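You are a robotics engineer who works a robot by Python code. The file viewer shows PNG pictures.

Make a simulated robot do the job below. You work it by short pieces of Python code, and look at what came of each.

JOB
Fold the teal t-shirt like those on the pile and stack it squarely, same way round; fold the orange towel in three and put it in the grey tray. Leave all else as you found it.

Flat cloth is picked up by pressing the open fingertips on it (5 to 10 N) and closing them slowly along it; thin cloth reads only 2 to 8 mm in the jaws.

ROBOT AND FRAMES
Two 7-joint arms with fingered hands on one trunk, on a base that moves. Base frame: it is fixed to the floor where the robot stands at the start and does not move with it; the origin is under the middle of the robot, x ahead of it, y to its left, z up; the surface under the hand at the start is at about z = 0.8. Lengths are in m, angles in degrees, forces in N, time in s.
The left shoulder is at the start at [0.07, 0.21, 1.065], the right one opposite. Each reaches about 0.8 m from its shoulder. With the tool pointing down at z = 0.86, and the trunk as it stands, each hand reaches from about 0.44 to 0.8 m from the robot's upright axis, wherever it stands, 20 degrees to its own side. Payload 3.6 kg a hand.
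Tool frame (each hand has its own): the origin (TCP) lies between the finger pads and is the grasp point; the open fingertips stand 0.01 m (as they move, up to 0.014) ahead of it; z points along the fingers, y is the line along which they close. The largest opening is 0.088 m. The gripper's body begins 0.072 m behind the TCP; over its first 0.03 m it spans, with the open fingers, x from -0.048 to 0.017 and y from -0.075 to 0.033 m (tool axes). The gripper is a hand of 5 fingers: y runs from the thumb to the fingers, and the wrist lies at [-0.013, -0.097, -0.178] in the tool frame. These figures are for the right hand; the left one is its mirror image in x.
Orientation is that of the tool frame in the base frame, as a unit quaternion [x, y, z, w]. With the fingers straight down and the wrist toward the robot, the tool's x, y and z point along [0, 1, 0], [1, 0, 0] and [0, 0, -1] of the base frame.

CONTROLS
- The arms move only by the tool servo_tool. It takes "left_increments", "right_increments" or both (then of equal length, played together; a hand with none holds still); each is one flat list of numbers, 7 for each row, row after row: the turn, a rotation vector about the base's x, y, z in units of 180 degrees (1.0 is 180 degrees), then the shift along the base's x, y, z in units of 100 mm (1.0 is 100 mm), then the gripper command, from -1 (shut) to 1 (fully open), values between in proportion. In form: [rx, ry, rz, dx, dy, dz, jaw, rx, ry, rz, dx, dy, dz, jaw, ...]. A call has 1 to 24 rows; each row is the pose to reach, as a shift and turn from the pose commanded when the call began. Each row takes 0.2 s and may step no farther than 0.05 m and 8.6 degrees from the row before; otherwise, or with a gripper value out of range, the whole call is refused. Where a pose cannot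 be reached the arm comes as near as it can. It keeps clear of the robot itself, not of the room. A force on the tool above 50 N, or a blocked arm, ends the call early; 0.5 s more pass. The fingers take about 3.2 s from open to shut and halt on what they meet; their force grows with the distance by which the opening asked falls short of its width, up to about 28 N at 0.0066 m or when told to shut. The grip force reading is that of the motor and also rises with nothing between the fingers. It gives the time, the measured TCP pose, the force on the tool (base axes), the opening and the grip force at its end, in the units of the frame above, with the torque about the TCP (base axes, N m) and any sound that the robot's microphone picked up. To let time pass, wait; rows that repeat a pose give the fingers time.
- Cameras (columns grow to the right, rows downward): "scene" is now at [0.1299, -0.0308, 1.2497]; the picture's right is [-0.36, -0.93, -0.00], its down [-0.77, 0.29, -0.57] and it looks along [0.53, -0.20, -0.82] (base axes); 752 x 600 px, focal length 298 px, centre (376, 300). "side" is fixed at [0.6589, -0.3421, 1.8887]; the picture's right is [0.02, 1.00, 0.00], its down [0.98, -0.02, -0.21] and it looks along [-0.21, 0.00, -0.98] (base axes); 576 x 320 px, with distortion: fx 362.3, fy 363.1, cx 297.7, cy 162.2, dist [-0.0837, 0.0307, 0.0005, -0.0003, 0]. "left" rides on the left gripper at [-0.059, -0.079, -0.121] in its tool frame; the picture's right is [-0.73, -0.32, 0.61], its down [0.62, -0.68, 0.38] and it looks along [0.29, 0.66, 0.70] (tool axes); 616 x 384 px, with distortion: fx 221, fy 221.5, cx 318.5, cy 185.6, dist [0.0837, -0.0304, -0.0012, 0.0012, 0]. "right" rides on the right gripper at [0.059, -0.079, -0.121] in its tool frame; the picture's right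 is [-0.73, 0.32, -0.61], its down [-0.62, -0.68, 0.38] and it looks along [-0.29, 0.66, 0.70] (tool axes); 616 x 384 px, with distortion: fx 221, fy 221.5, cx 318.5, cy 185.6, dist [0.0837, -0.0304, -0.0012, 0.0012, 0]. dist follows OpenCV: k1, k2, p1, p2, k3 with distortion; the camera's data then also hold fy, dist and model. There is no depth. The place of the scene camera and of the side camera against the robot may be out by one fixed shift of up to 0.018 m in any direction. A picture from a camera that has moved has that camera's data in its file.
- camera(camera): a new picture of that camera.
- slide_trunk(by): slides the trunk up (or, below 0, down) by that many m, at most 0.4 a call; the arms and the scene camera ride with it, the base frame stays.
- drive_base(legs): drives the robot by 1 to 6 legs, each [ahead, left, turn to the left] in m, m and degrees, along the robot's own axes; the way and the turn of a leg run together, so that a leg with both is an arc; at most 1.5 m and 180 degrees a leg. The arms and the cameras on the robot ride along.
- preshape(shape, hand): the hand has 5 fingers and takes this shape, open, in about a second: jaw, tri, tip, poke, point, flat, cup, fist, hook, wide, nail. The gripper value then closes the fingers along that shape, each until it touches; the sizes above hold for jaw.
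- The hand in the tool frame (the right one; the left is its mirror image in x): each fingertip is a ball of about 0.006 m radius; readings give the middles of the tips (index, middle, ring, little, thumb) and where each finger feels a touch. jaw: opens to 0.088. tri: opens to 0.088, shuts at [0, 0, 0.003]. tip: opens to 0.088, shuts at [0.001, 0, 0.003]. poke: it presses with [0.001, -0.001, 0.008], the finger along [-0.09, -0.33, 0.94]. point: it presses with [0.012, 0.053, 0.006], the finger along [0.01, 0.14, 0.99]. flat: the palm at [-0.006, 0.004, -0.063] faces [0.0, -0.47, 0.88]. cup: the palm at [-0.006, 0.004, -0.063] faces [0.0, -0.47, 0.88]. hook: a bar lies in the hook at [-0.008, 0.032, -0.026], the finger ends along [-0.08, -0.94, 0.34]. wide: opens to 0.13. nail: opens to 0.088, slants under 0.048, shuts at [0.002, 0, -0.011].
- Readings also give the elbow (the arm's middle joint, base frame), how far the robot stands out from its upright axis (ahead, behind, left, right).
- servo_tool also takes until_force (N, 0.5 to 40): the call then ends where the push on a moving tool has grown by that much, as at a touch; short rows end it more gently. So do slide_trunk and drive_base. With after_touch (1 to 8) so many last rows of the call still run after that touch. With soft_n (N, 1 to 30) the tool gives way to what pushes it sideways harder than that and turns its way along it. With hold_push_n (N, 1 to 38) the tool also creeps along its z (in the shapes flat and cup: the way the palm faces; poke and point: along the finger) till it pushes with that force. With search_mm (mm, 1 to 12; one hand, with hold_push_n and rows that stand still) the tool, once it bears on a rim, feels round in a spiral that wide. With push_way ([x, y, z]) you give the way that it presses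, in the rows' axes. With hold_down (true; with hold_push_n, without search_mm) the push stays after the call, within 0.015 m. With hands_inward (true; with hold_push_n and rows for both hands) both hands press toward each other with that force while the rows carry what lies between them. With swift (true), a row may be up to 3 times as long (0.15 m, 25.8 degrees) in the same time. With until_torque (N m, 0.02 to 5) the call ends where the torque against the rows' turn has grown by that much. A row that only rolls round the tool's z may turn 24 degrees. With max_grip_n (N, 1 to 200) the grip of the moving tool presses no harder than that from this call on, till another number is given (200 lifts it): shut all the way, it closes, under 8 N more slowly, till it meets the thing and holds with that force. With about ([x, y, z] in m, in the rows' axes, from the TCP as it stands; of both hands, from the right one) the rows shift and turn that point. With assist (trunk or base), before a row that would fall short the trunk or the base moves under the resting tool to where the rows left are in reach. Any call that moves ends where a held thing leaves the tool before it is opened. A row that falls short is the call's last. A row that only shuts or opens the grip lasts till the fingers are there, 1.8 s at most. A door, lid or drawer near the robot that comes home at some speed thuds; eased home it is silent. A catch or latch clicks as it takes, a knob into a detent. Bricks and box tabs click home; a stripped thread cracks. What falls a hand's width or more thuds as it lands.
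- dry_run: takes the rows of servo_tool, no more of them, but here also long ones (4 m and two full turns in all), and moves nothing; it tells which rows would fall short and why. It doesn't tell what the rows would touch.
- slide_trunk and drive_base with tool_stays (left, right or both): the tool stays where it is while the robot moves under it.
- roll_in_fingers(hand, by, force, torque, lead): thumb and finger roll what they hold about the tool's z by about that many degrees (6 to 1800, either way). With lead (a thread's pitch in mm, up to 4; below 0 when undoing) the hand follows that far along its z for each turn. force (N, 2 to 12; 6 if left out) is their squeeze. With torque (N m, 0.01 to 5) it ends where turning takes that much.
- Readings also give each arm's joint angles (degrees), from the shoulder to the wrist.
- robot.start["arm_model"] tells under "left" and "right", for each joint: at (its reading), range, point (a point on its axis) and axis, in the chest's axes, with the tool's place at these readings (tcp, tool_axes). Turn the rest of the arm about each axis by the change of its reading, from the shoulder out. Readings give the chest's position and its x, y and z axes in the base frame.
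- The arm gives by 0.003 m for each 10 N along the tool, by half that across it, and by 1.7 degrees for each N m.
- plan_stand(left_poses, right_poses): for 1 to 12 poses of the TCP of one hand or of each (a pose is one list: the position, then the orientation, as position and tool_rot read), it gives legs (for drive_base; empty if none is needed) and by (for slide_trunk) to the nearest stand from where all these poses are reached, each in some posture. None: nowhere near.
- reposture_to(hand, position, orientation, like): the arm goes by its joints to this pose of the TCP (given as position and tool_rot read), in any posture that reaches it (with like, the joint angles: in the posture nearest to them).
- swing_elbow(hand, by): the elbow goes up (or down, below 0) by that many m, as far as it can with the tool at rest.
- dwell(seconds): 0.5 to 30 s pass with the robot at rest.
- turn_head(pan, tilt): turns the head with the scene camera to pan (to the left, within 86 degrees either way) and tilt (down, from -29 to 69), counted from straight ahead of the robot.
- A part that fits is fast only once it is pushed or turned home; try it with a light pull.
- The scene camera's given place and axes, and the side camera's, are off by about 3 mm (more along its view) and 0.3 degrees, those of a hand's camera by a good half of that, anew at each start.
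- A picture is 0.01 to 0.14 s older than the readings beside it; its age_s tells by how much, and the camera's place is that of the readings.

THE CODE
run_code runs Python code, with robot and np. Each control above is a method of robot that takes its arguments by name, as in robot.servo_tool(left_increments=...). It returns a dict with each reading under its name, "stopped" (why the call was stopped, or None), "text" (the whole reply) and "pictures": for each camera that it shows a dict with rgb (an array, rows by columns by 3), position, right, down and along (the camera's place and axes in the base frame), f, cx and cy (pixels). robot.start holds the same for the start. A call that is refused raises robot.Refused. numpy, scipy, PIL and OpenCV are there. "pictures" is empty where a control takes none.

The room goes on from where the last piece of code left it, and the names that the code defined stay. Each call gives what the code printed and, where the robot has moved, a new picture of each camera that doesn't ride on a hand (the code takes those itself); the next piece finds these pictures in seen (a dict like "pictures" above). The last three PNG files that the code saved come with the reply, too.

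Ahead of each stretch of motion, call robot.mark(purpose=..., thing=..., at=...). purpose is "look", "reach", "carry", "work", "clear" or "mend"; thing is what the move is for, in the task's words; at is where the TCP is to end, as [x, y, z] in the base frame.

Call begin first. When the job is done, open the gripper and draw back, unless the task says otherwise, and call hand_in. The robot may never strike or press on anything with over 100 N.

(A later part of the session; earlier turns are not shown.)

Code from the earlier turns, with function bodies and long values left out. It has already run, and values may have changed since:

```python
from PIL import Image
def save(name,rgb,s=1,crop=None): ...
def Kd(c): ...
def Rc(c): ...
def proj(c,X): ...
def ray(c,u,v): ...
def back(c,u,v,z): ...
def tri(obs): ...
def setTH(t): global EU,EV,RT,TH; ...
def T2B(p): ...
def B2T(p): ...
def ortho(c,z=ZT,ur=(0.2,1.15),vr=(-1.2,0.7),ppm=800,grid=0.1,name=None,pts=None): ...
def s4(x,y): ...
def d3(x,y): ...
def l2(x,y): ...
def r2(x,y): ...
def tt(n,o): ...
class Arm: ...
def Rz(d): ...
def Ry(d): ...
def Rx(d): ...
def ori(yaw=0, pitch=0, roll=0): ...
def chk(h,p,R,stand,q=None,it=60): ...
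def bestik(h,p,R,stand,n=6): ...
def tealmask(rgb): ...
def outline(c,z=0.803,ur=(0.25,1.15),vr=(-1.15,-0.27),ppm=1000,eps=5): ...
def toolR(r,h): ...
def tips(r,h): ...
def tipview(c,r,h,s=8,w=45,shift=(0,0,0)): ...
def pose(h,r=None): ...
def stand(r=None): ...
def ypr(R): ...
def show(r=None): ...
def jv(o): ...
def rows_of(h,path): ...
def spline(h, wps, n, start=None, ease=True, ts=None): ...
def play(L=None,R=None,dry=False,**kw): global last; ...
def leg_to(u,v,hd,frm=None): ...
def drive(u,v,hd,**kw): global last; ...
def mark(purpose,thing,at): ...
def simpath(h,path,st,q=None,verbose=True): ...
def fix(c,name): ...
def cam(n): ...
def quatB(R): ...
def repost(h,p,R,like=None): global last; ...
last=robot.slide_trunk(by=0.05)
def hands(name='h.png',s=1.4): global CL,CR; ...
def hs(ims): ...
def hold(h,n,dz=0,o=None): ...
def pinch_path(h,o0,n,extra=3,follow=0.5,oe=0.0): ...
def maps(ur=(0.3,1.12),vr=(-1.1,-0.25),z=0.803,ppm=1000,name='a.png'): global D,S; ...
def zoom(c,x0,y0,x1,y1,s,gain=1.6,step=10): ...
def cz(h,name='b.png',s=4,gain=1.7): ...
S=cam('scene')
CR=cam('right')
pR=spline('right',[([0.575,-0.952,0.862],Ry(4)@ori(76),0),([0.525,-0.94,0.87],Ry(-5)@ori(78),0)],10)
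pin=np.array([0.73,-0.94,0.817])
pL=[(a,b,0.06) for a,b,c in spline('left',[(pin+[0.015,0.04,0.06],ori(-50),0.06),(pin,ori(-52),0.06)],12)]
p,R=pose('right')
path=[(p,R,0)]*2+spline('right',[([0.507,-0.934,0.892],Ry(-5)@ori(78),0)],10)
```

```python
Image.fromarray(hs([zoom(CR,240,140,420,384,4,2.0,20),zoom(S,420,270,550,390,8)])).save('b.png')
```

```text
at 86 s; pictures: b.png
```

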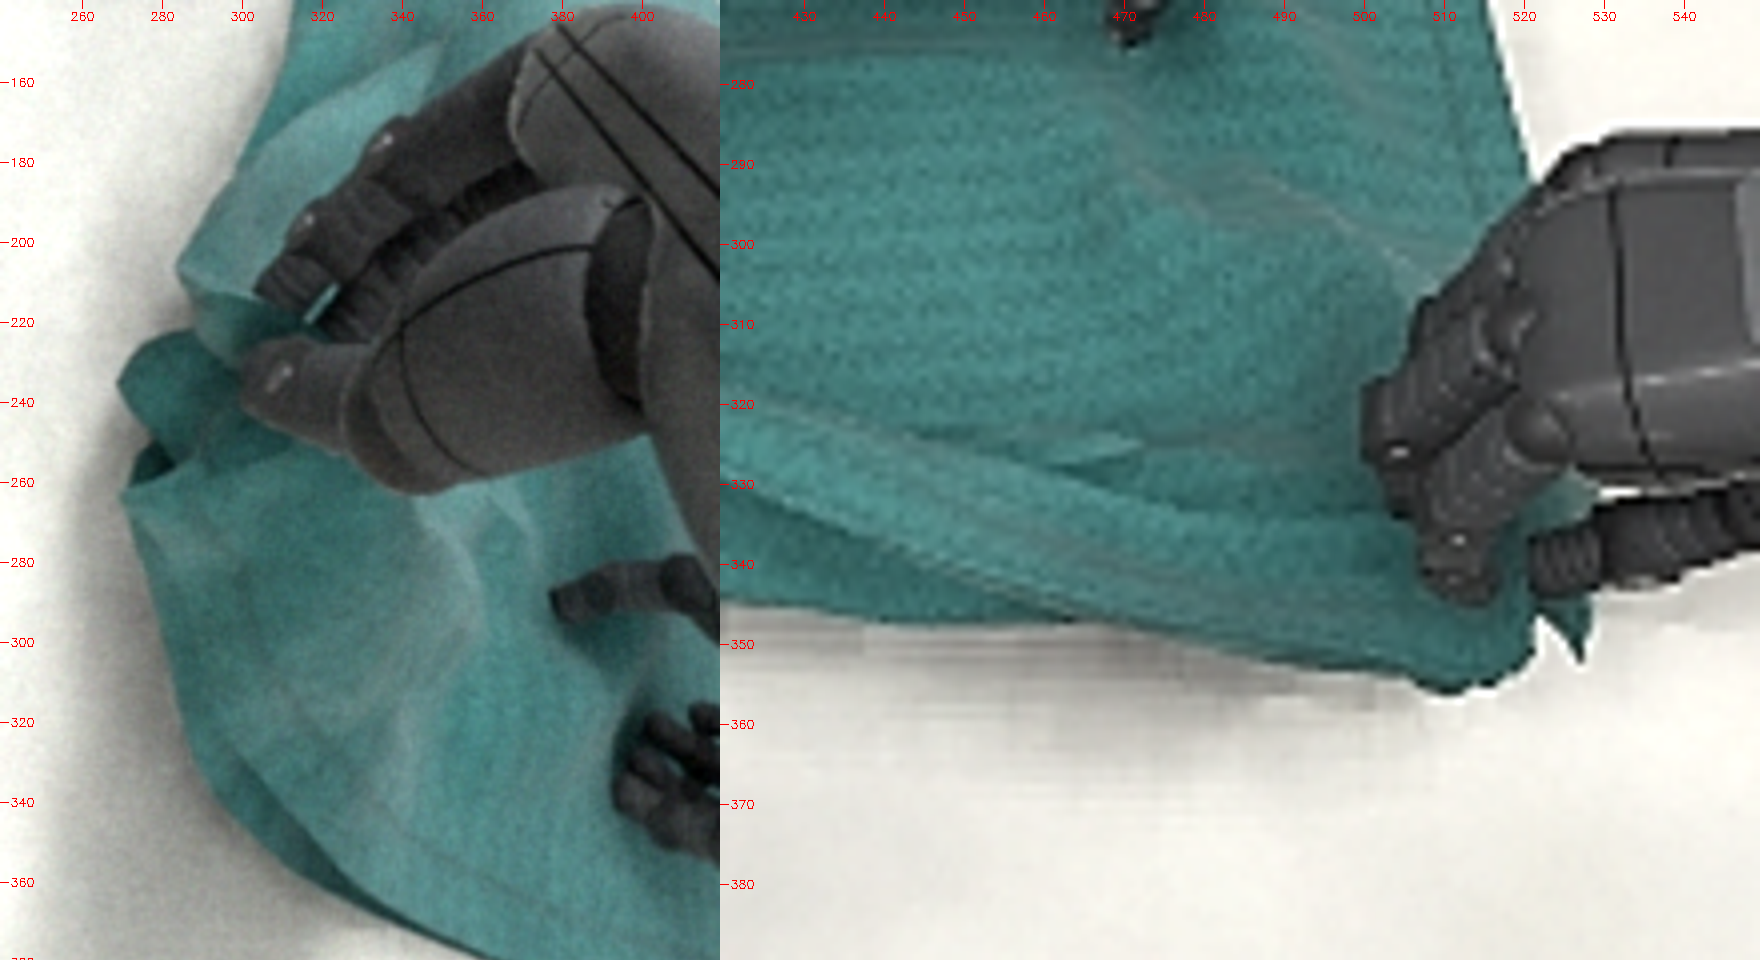

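```python
play(None,spline('right',[([0.492,-0.936,0.907],Ry(-5)@ori(78),0)],8))
print(last['right_fingertips'])
hands();S=cam('scene')
Image.fromarray(hs([zoom(CR,240,140,420,384,4,2.0,20),zoom(S,420,270,550,390,8)])).save('b.png')
```

```text
t 87.9 stopped: None stand [ 0.158 -0.72   0.07   0.052]
  left [ 0.7305 -0.9415  0.8114] [-52.    0.2   0.3] F [ 0.5 -1.2 12.2] open 0.0449 grip 0.4 q [ 76 -18 -94  38  76 -43   8] elb [ 0.5  -0.63  1.05]
  right [ 0.4929 -0.9355  0.9064] [78.1  1.1 -4.8] F [ 0.6  0.2 -0.6] open 0.0051 grip 2.6 q [ 89  90 -96 139 102 -50 -37] elb [ 0.26 -1.23  1.11]
[[0.0055, 0.0108, 0.0032], [-0.0089, 0.0089, 0.0024], [-0.0233, 0.0049, -0.0001], [-0.0356, 0.0069, -0.0103], [-0.0001, -0.0046, 0.0019]]
at 88 s; pictures: scene, side, h.png, b.png
```

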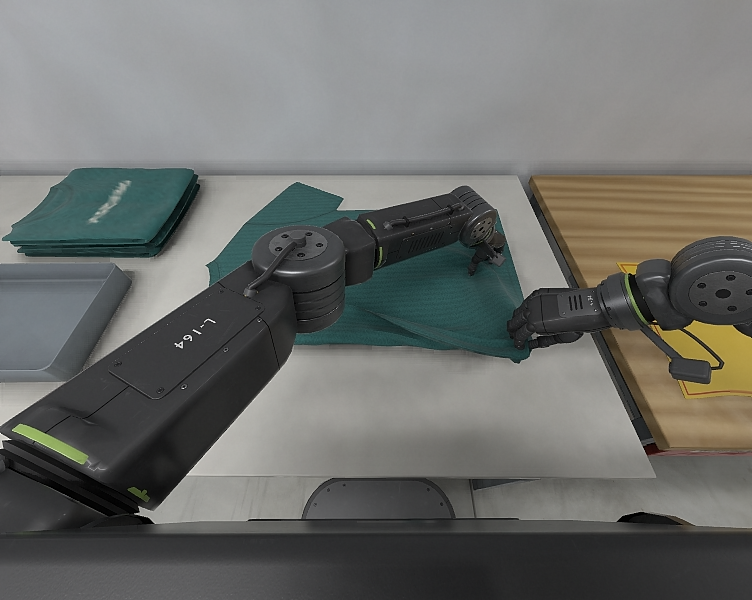

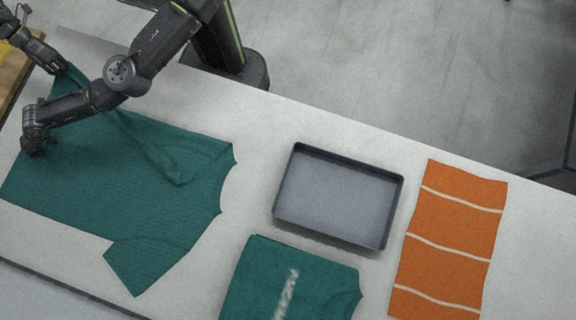

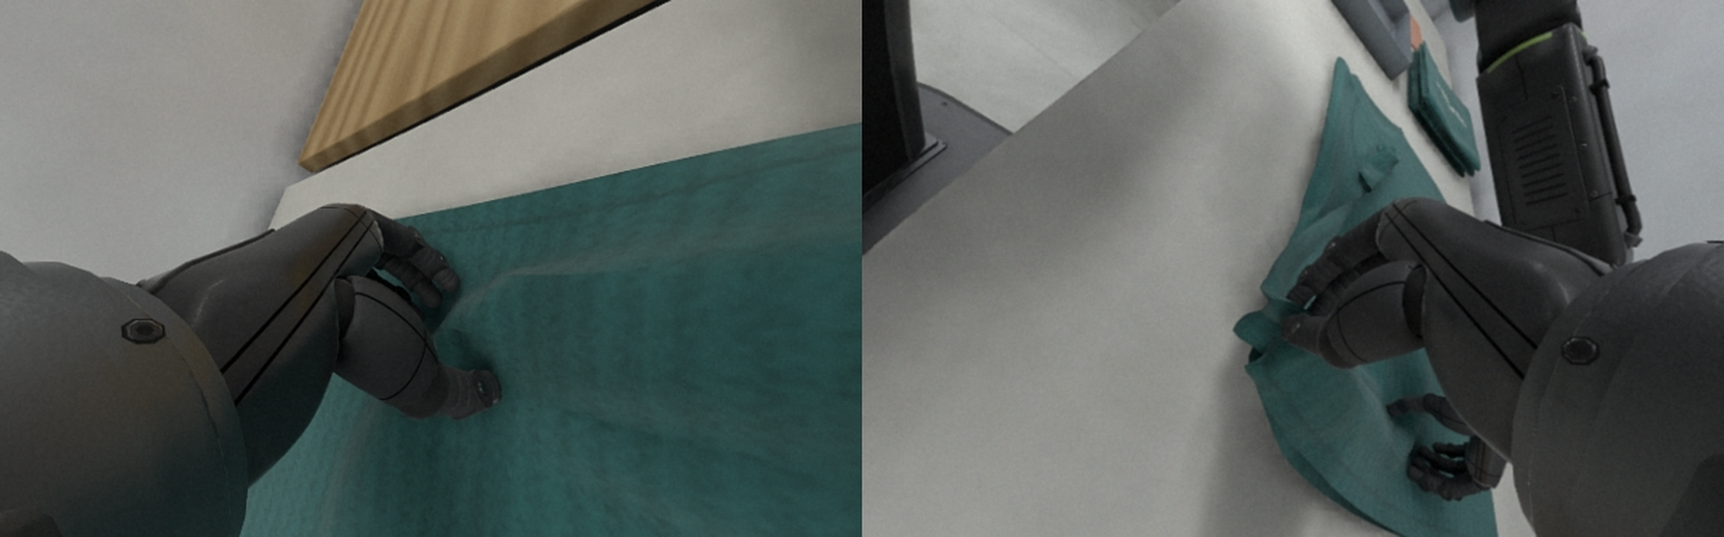

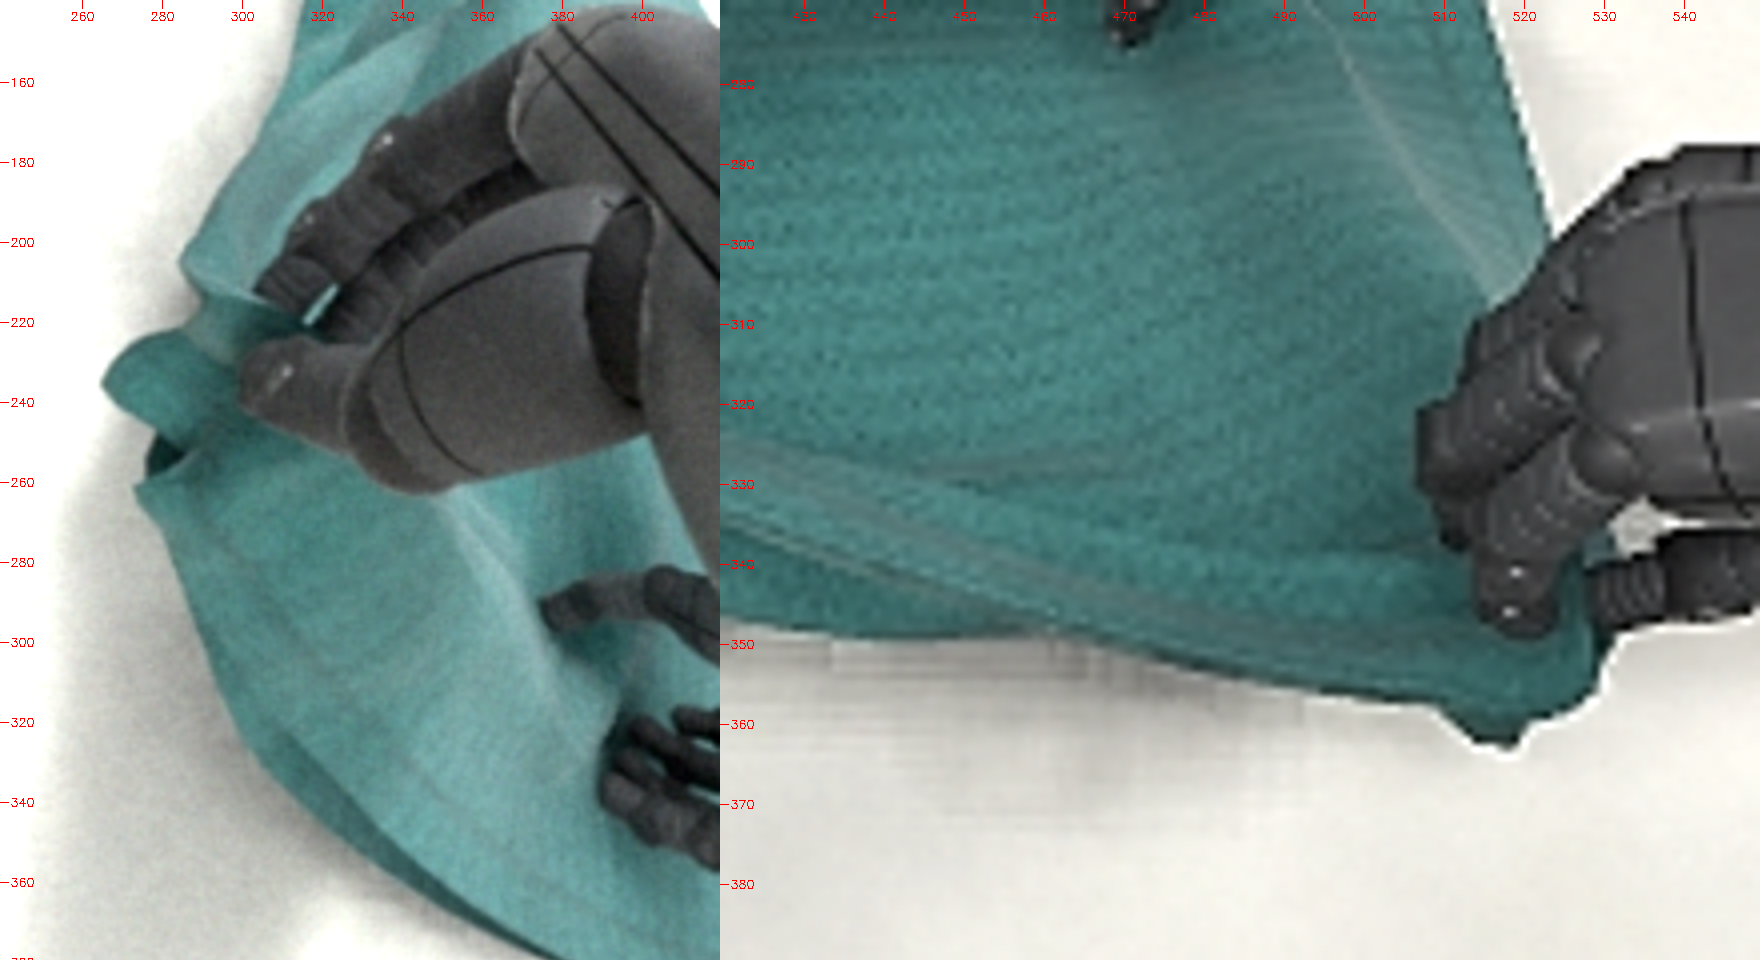

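```python
mark('work','teal t-shirt',[0.625,-0.958,0.834])
pl,Rl=pose('left')
pR=spline('right',[([0.512,-0.942,0.885],Ry(0)@ori(79),0),([0.553,-0.953,0.878],Ry(12)@ori(80),0),([0.598,-0.957,0.86],Ry(24)@ori(80),0),([0.622,-0.958,0.836],Ry(32)@ori(80),0)],22,ts=[0,0.2,0.5,0.78,1])
pL=[(pl,Rl,0.06)]*6+spline('left',[(pl+[0,0,0.035],Rl,0.06),([0.72,-0.80,0.885],ori(-42,5),0.06),([0.64,-0.60,0.865],ori(-25,12),0.06)],16,start=(pl,Rl,0.06),ts=[0,0.18,0.55,1])
r=play(pL,pR,dry=True)
if 'every row is in reach' in r['text']:
    play(pL,pR,max_grip_n=8);hands();maps()
    Image.fromarray(hs([zoom(CR,220,140,420,384,4,2.0,20),zoom(S,410,240,540,360,8)])).save('b.png')
```

```text
every row is in reach
left fingertips at the last pose, as now bent (base frame): [[0.412, -0.805, 0.863], [0.423, -0.794, 0.863], [0.428, -0.78, 0.863], [0.437, -0.771, 0.874], [0.376, -0.761, 0.851]]
right fingertips at the last pose, as now bent (base frame): [[0.255, -1.101, 0.836], [0.265, -1.109, 0.828], [0.275, -1.119, 0.824], [0.289, -1.124, 0.826], [0.252, -1.117, 0.835]]
t 93.6 stopped: None stand [ 0.158 -0.72   0.07   0.052]
  left [ 0.639  -0.5976  0.8604] [-25.   11.6  -0.5] F [ 0.3 -0.5 -1.5] open 0.0601 grip 0.1 q [ 73  57 -92 128  30 -54  64] elb [ 0.41 -0.26  1.06]
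  right [ 0.6225 -0.9571  0.836 ] [81.5 -5.5 31.5] F [-0.4 -1.3 -0.1] open 0.0033 grip 7.8 q [  84   50 -104   74  134  -79  -56] elb [ 0.45 -1.14  1.08]
at 94 s; pictures: scene, side, h.png, a.png, b.png
```

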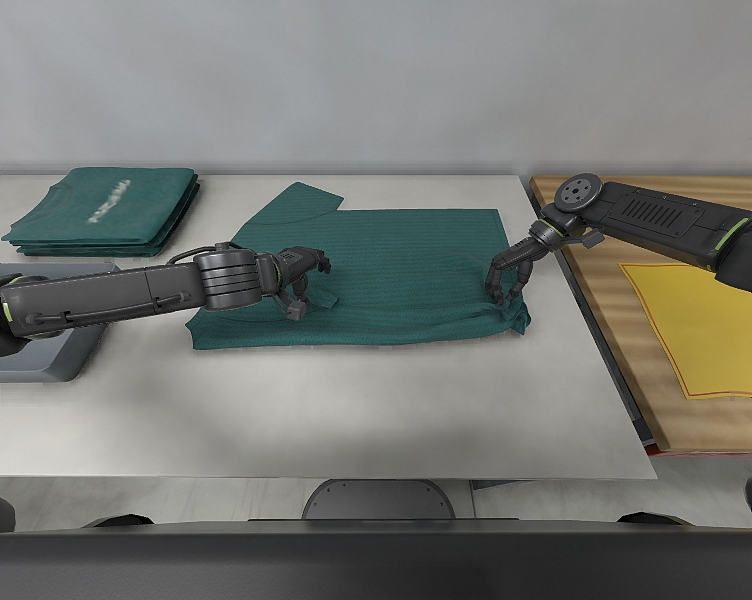

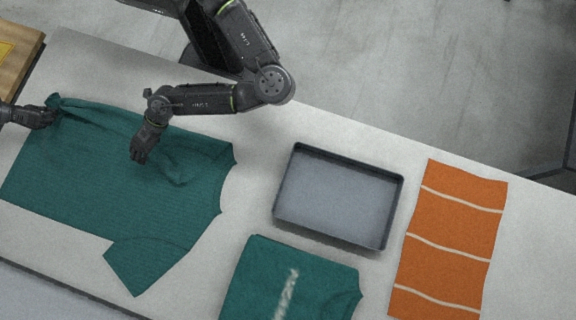

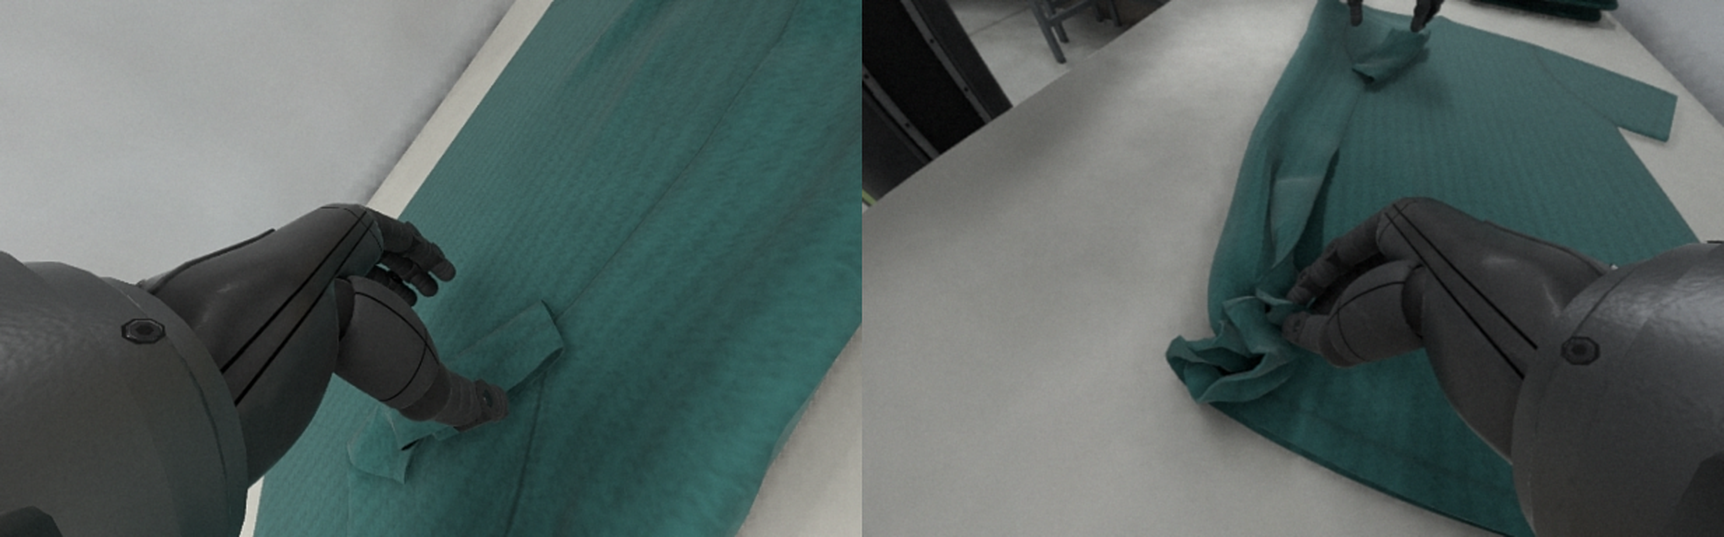

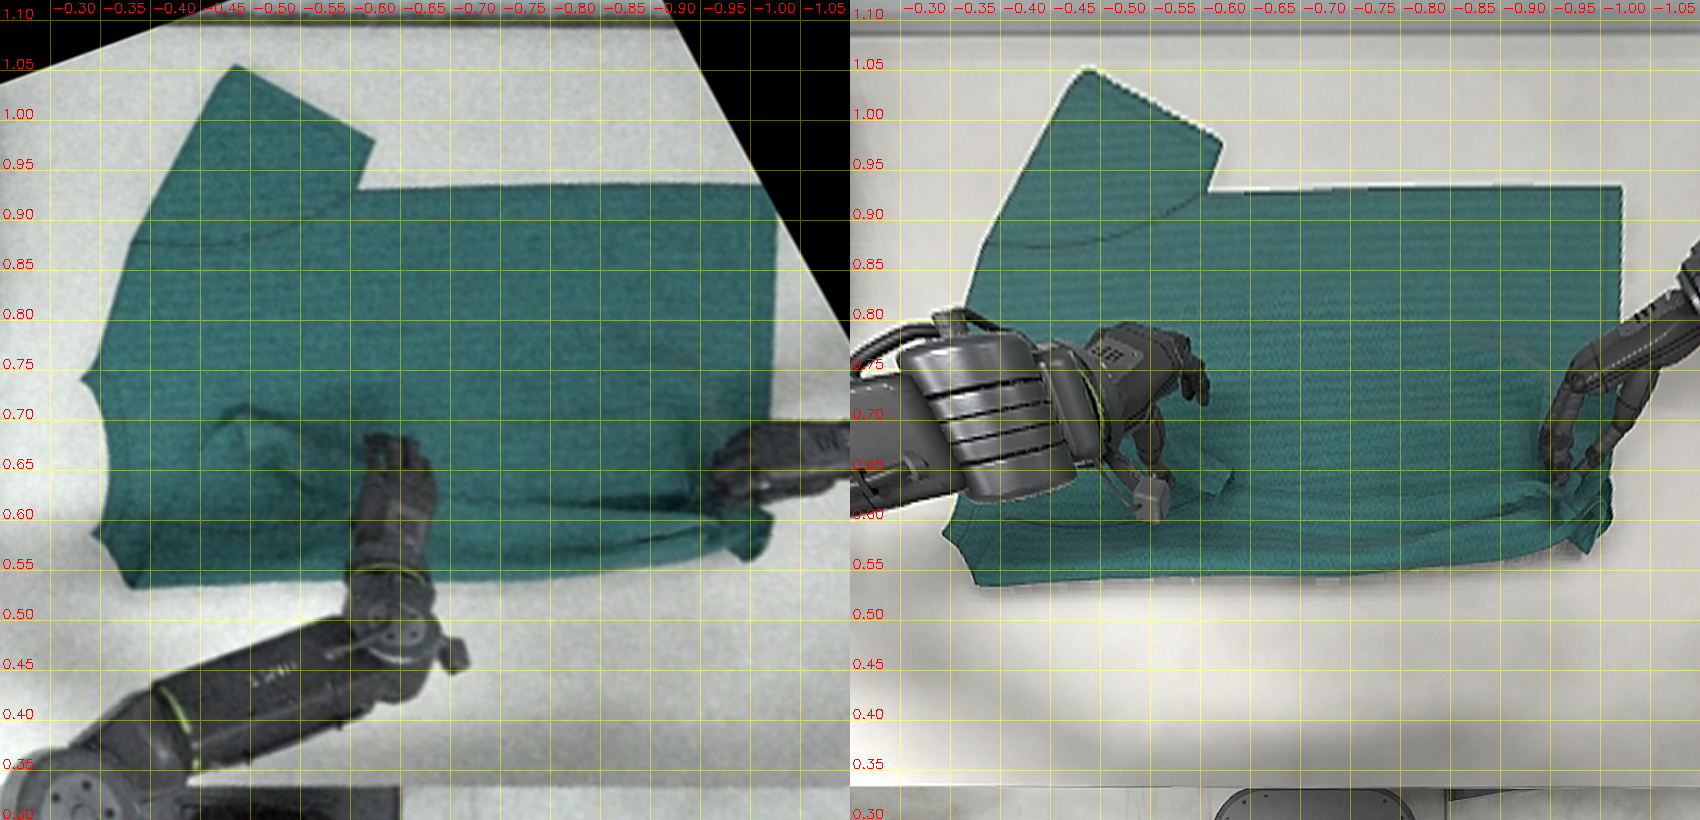

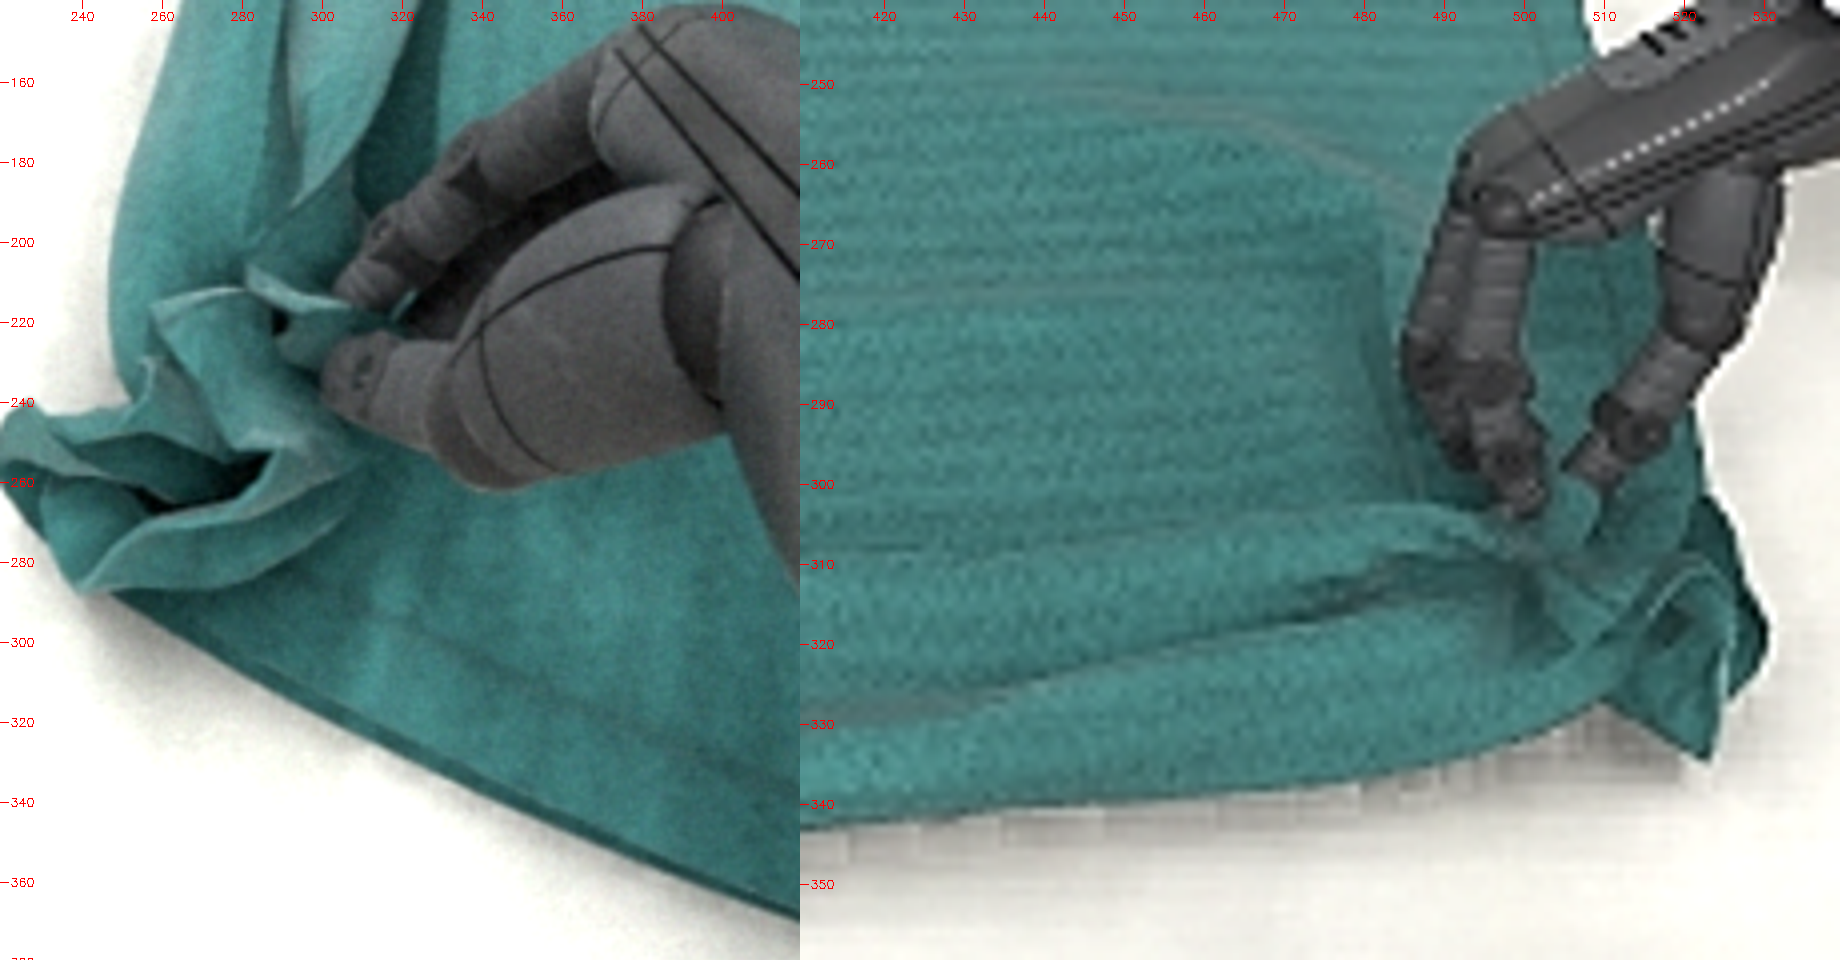

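```python
Rl=ori(-30,14);tho=np.array([0,-0.0365,0.002])
g=np.array([0.612,-0.675,0.818])-Rl@tho
mark('work','teal t-shirt',g)
play([(a,b,0.06) for a,b,c in spline('left',[(g+[0,0.01,0.02],Rl,0.06),(g,Rl,0.06)],7)],None)
play(hold('left',4,-0.003),None,hold_push_n=9,push_way=[0,0,-1])
print(B2T(tips(last,'left')).round(4))
mark('work','teal t-shirt',[0.642,-1.0,0.832])
p,R=pose('right')
path=[(p,R,0)]*2+spline('right',[([0.638,-0.998,0.833],Ry(28)@ori(80),0)],12)
r=play(None,path,dry=True)
play(None,path,max_grip_n=2)
hands();maps((0.42,0.85),(-1.08,-0.66),0.803,2000)
Image.fromarray(hs([zoom(CR,220,140,420,384,4,2.0,20),zoom(S,420,240,550,360,8)])).save('b.png')
```

```text
t 96.5 stopped: None stand [ 0.158 -0.72   0.07   0.051]
  left [ 0.6437 -0.6926  0.828 ] [-29.9  14.    0.3] F [-0.4 -0.4 -0.5] open 0.0601 grip 0.1 q [ 68  40 -93 121  20 -58  69] elb [ 0.46 -0.33  1.02]
  right [ 0.6214 -0.9578  0.8363] [81.5 -5.5 31.5] F [-0.3 -1.1 -0.6] open 0.0033 grip 8.0 q [  84   50 -104   75  134  -79  -56] elb [ 0.45 -1.14  1.08]
t 97.9 stopped: None stand [ 0.158 -0.72   0.07   0.051]
  left [ 0.6431 -0.6926  0.8208] [-30.   13.6   0.1] F [-0.6 -0.1 11.8] open 0.0587 grip 0.0 q [ 68  40 -93 120  19 -57  69] elb [ 0.46 -0.33  1.02]
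  right [ 0.6209 -0.9578  0.8363] [81.5 -5.5 31.4] F [-0.3 -0.9 -0.6] open 0.0033 grip 8.2 q [  84   50 -104   74  134  -79  -56] elb [ 0.45 -1.14  1.08]
[[ 0.6717 -0.7153  0.8262]
 [ 0.6781 -0.7017  0.826 ]
 [ 0.685  -0.6909  0.8292]
 [ 0.6903 -0.6785  0.8409]
 [ 0.6127 -0.6754  0.81  ]]
every row is in reach
right fingertips at the last pose, as now bent (base frame): [[0.257, -1.146, 0.832], [0.267, -1.152, 0.825], [0.277, -1.164, 0.822], [0.292, -1.169, 0.825], [0.255, -1.16, 0.832]]
t 101.4 stopped: None stand [ 0.158 -0.72   0.07   0.05 ]
  left [ 0.6432 -0.6928  0.8212] [-30.   13.8   0.1] F [ 1.2  0.3 12.5] open 0.0606 grip 0.0 q [ 68  40 -93 120  19 -57  69] elb [ 0.46 -0.33  1.02]
  right [ 0.6384 -0.9975  0.8341] [81.  -4.6 27.9] F [-0.5  1.5 -0.8] open 0.0022 grip 2.5 q [  85   51 -106   68  136  -81  -65] elb [ 0.44 -1.15  1.09]
at 101 s; pictures: scene, side, h.png, a.png, b.png
```

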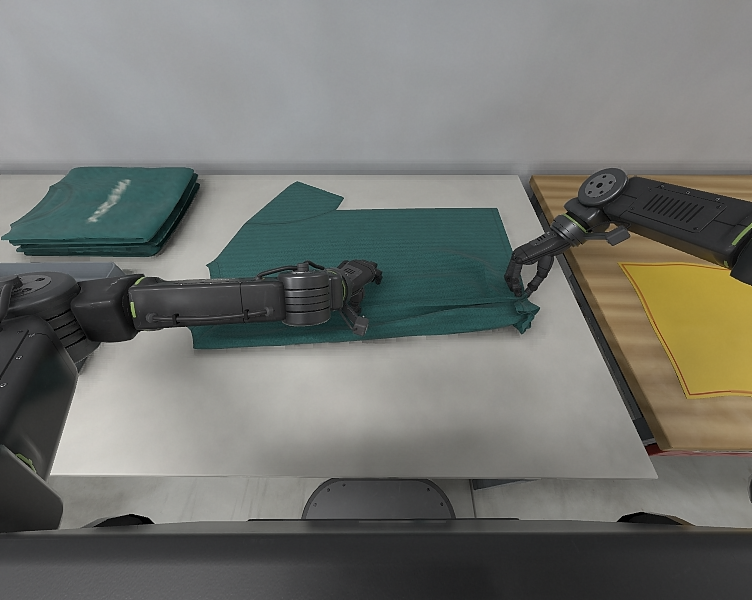

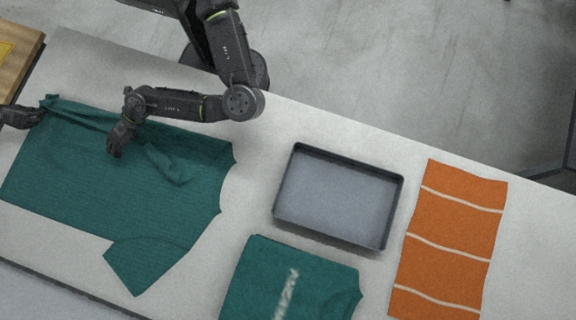

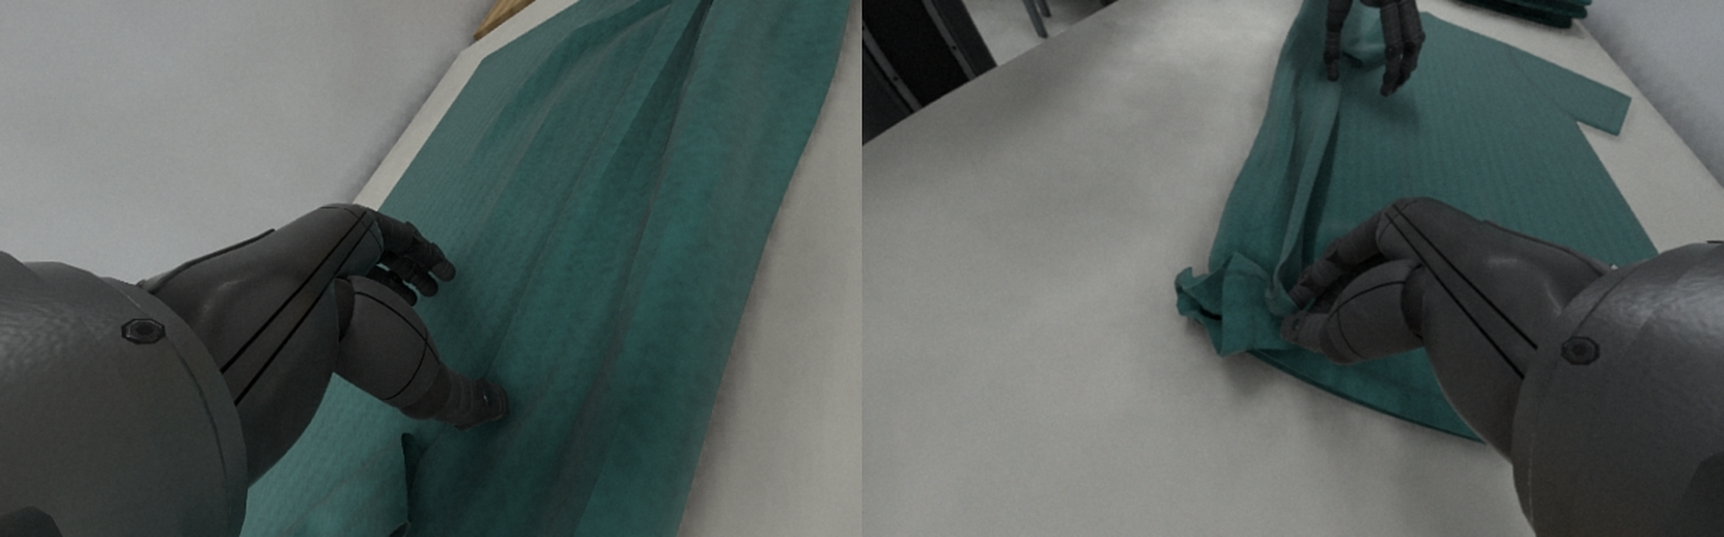

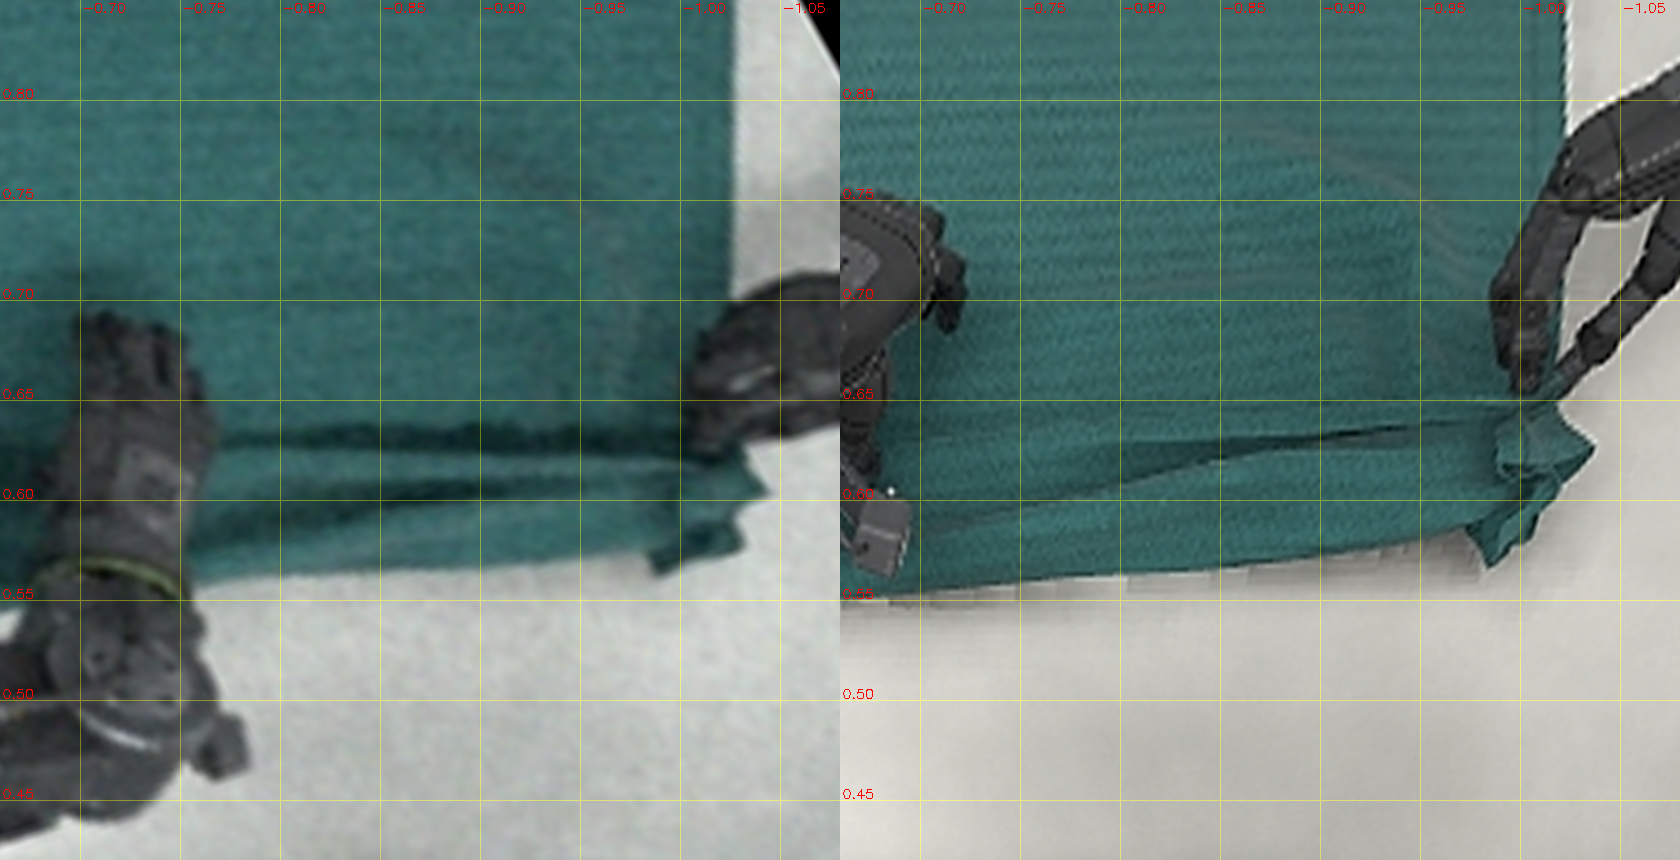

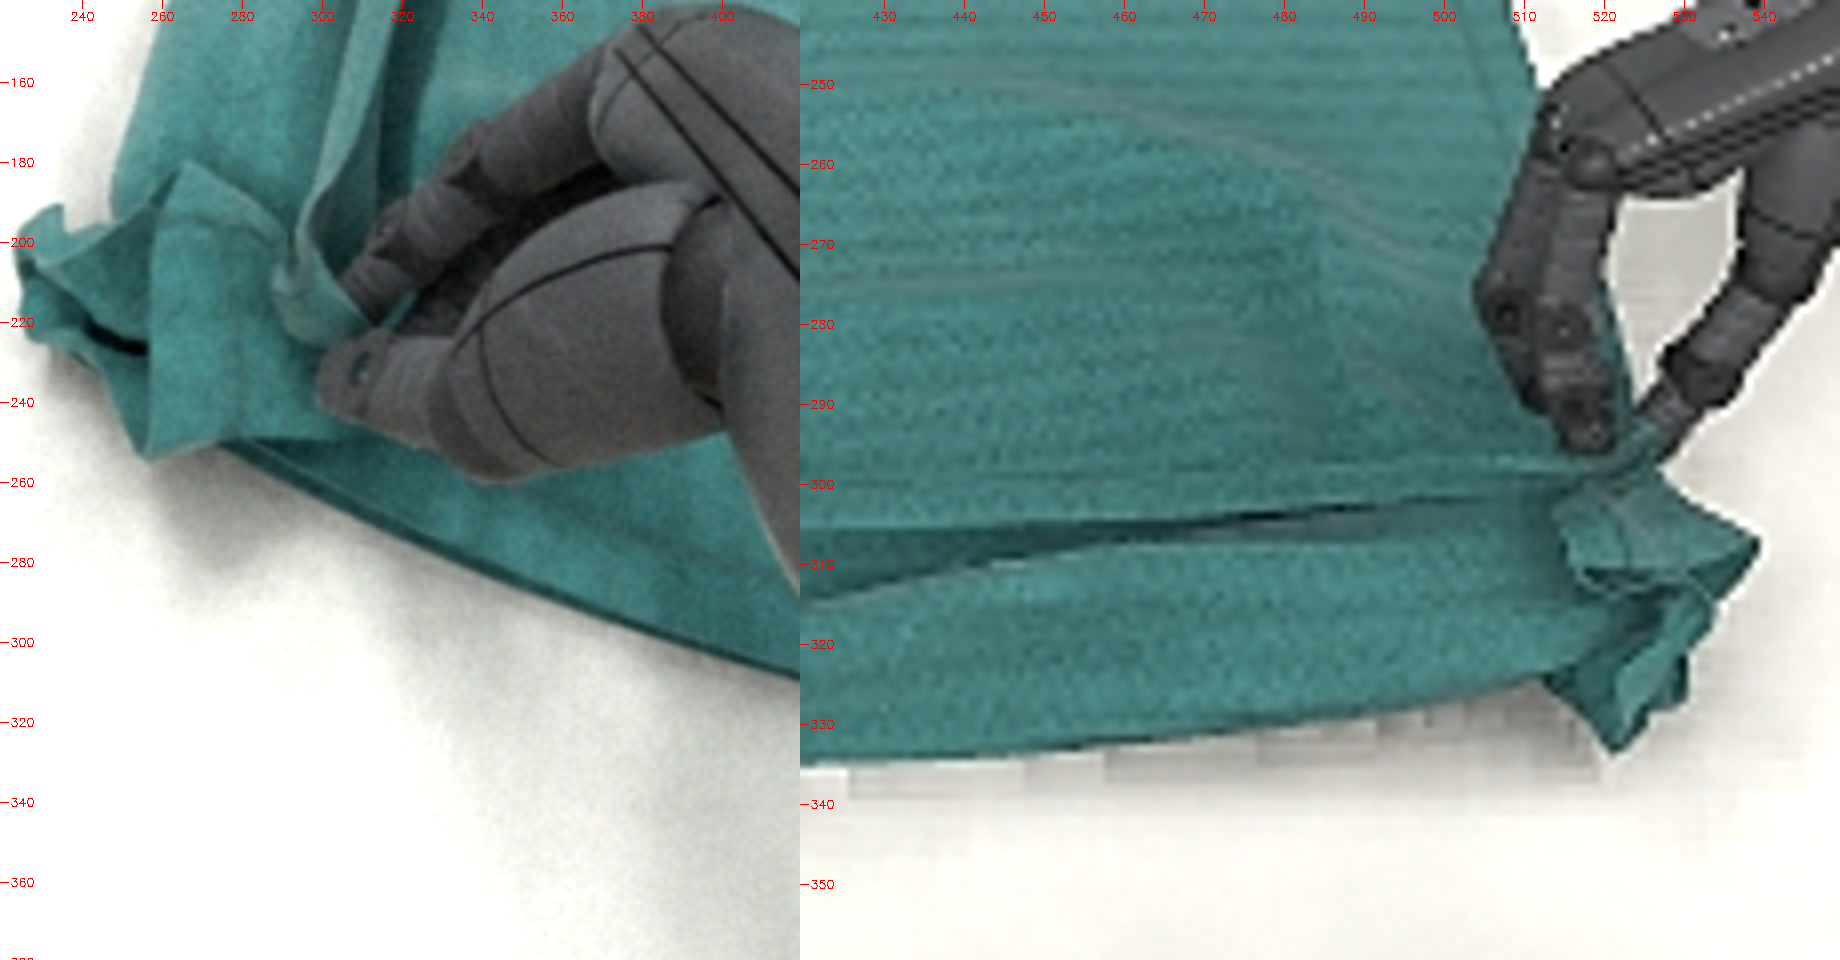

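```python
mark('clear','teal t-shirt',[0.68,-1.0,0.89])
p,R=pose('right');pl,Rl=pose('left')
pR=spline('right',[([0.625,-0.992,0.832],Ry(28)@ori(80),0)],3)
e=pR[-1]
pR+=[(e[0],e[1],0.03)]*5
pR+=[(a,b,0.04) for a,b,c in spline('right',[([0.645,-1.0,0.855],Ry(22)@ori(76),0.04),([0.69,-1.0,0.90],Ry(0)@ori(65),0.04)],9,start=(e[0],e[1],0.04))]
pL=[(pl,Rl,0.06)]*8+[(a,b,0.06) for a,b,c in spline('left',[(pl+[0,0,0.03],Rl,0.06),([0.72,-0.60,0.90],ori(-20,8),0.06)],9)]
play(pL,pR)
hands();maps()
Image.fromarray(hs([zoom(CR,140,100,400,384,3,2.0,20),zoom(S,420,240,550,360,7)])).save('b.png')
```

```text
t 106.2 stopped: None stand [ 0.158 -0.72   0.07   0.051]
  left [ 0.7197 -0.5998  0.8949] [-20.    8.3  -0.2] F [-0.6 -0.4 -0.1] open 0.0595 grip 0.0 q [ 80  48 -88 111  46 -57  55] elb [ 0.45 -0.3   1.08]
  right [ 0.6905 -1.0009  0.8995] [64.9 -0.3 -0.4] F [ 0.7 -0.7 -0.5] open 0.0392 grip 0.1 q [  96   65 -104   91  120  -54  -50] elb [ 0.39 -1.19  1.12]
at 106 s; pictures: scene, side, h.png, a.png, b.png
```

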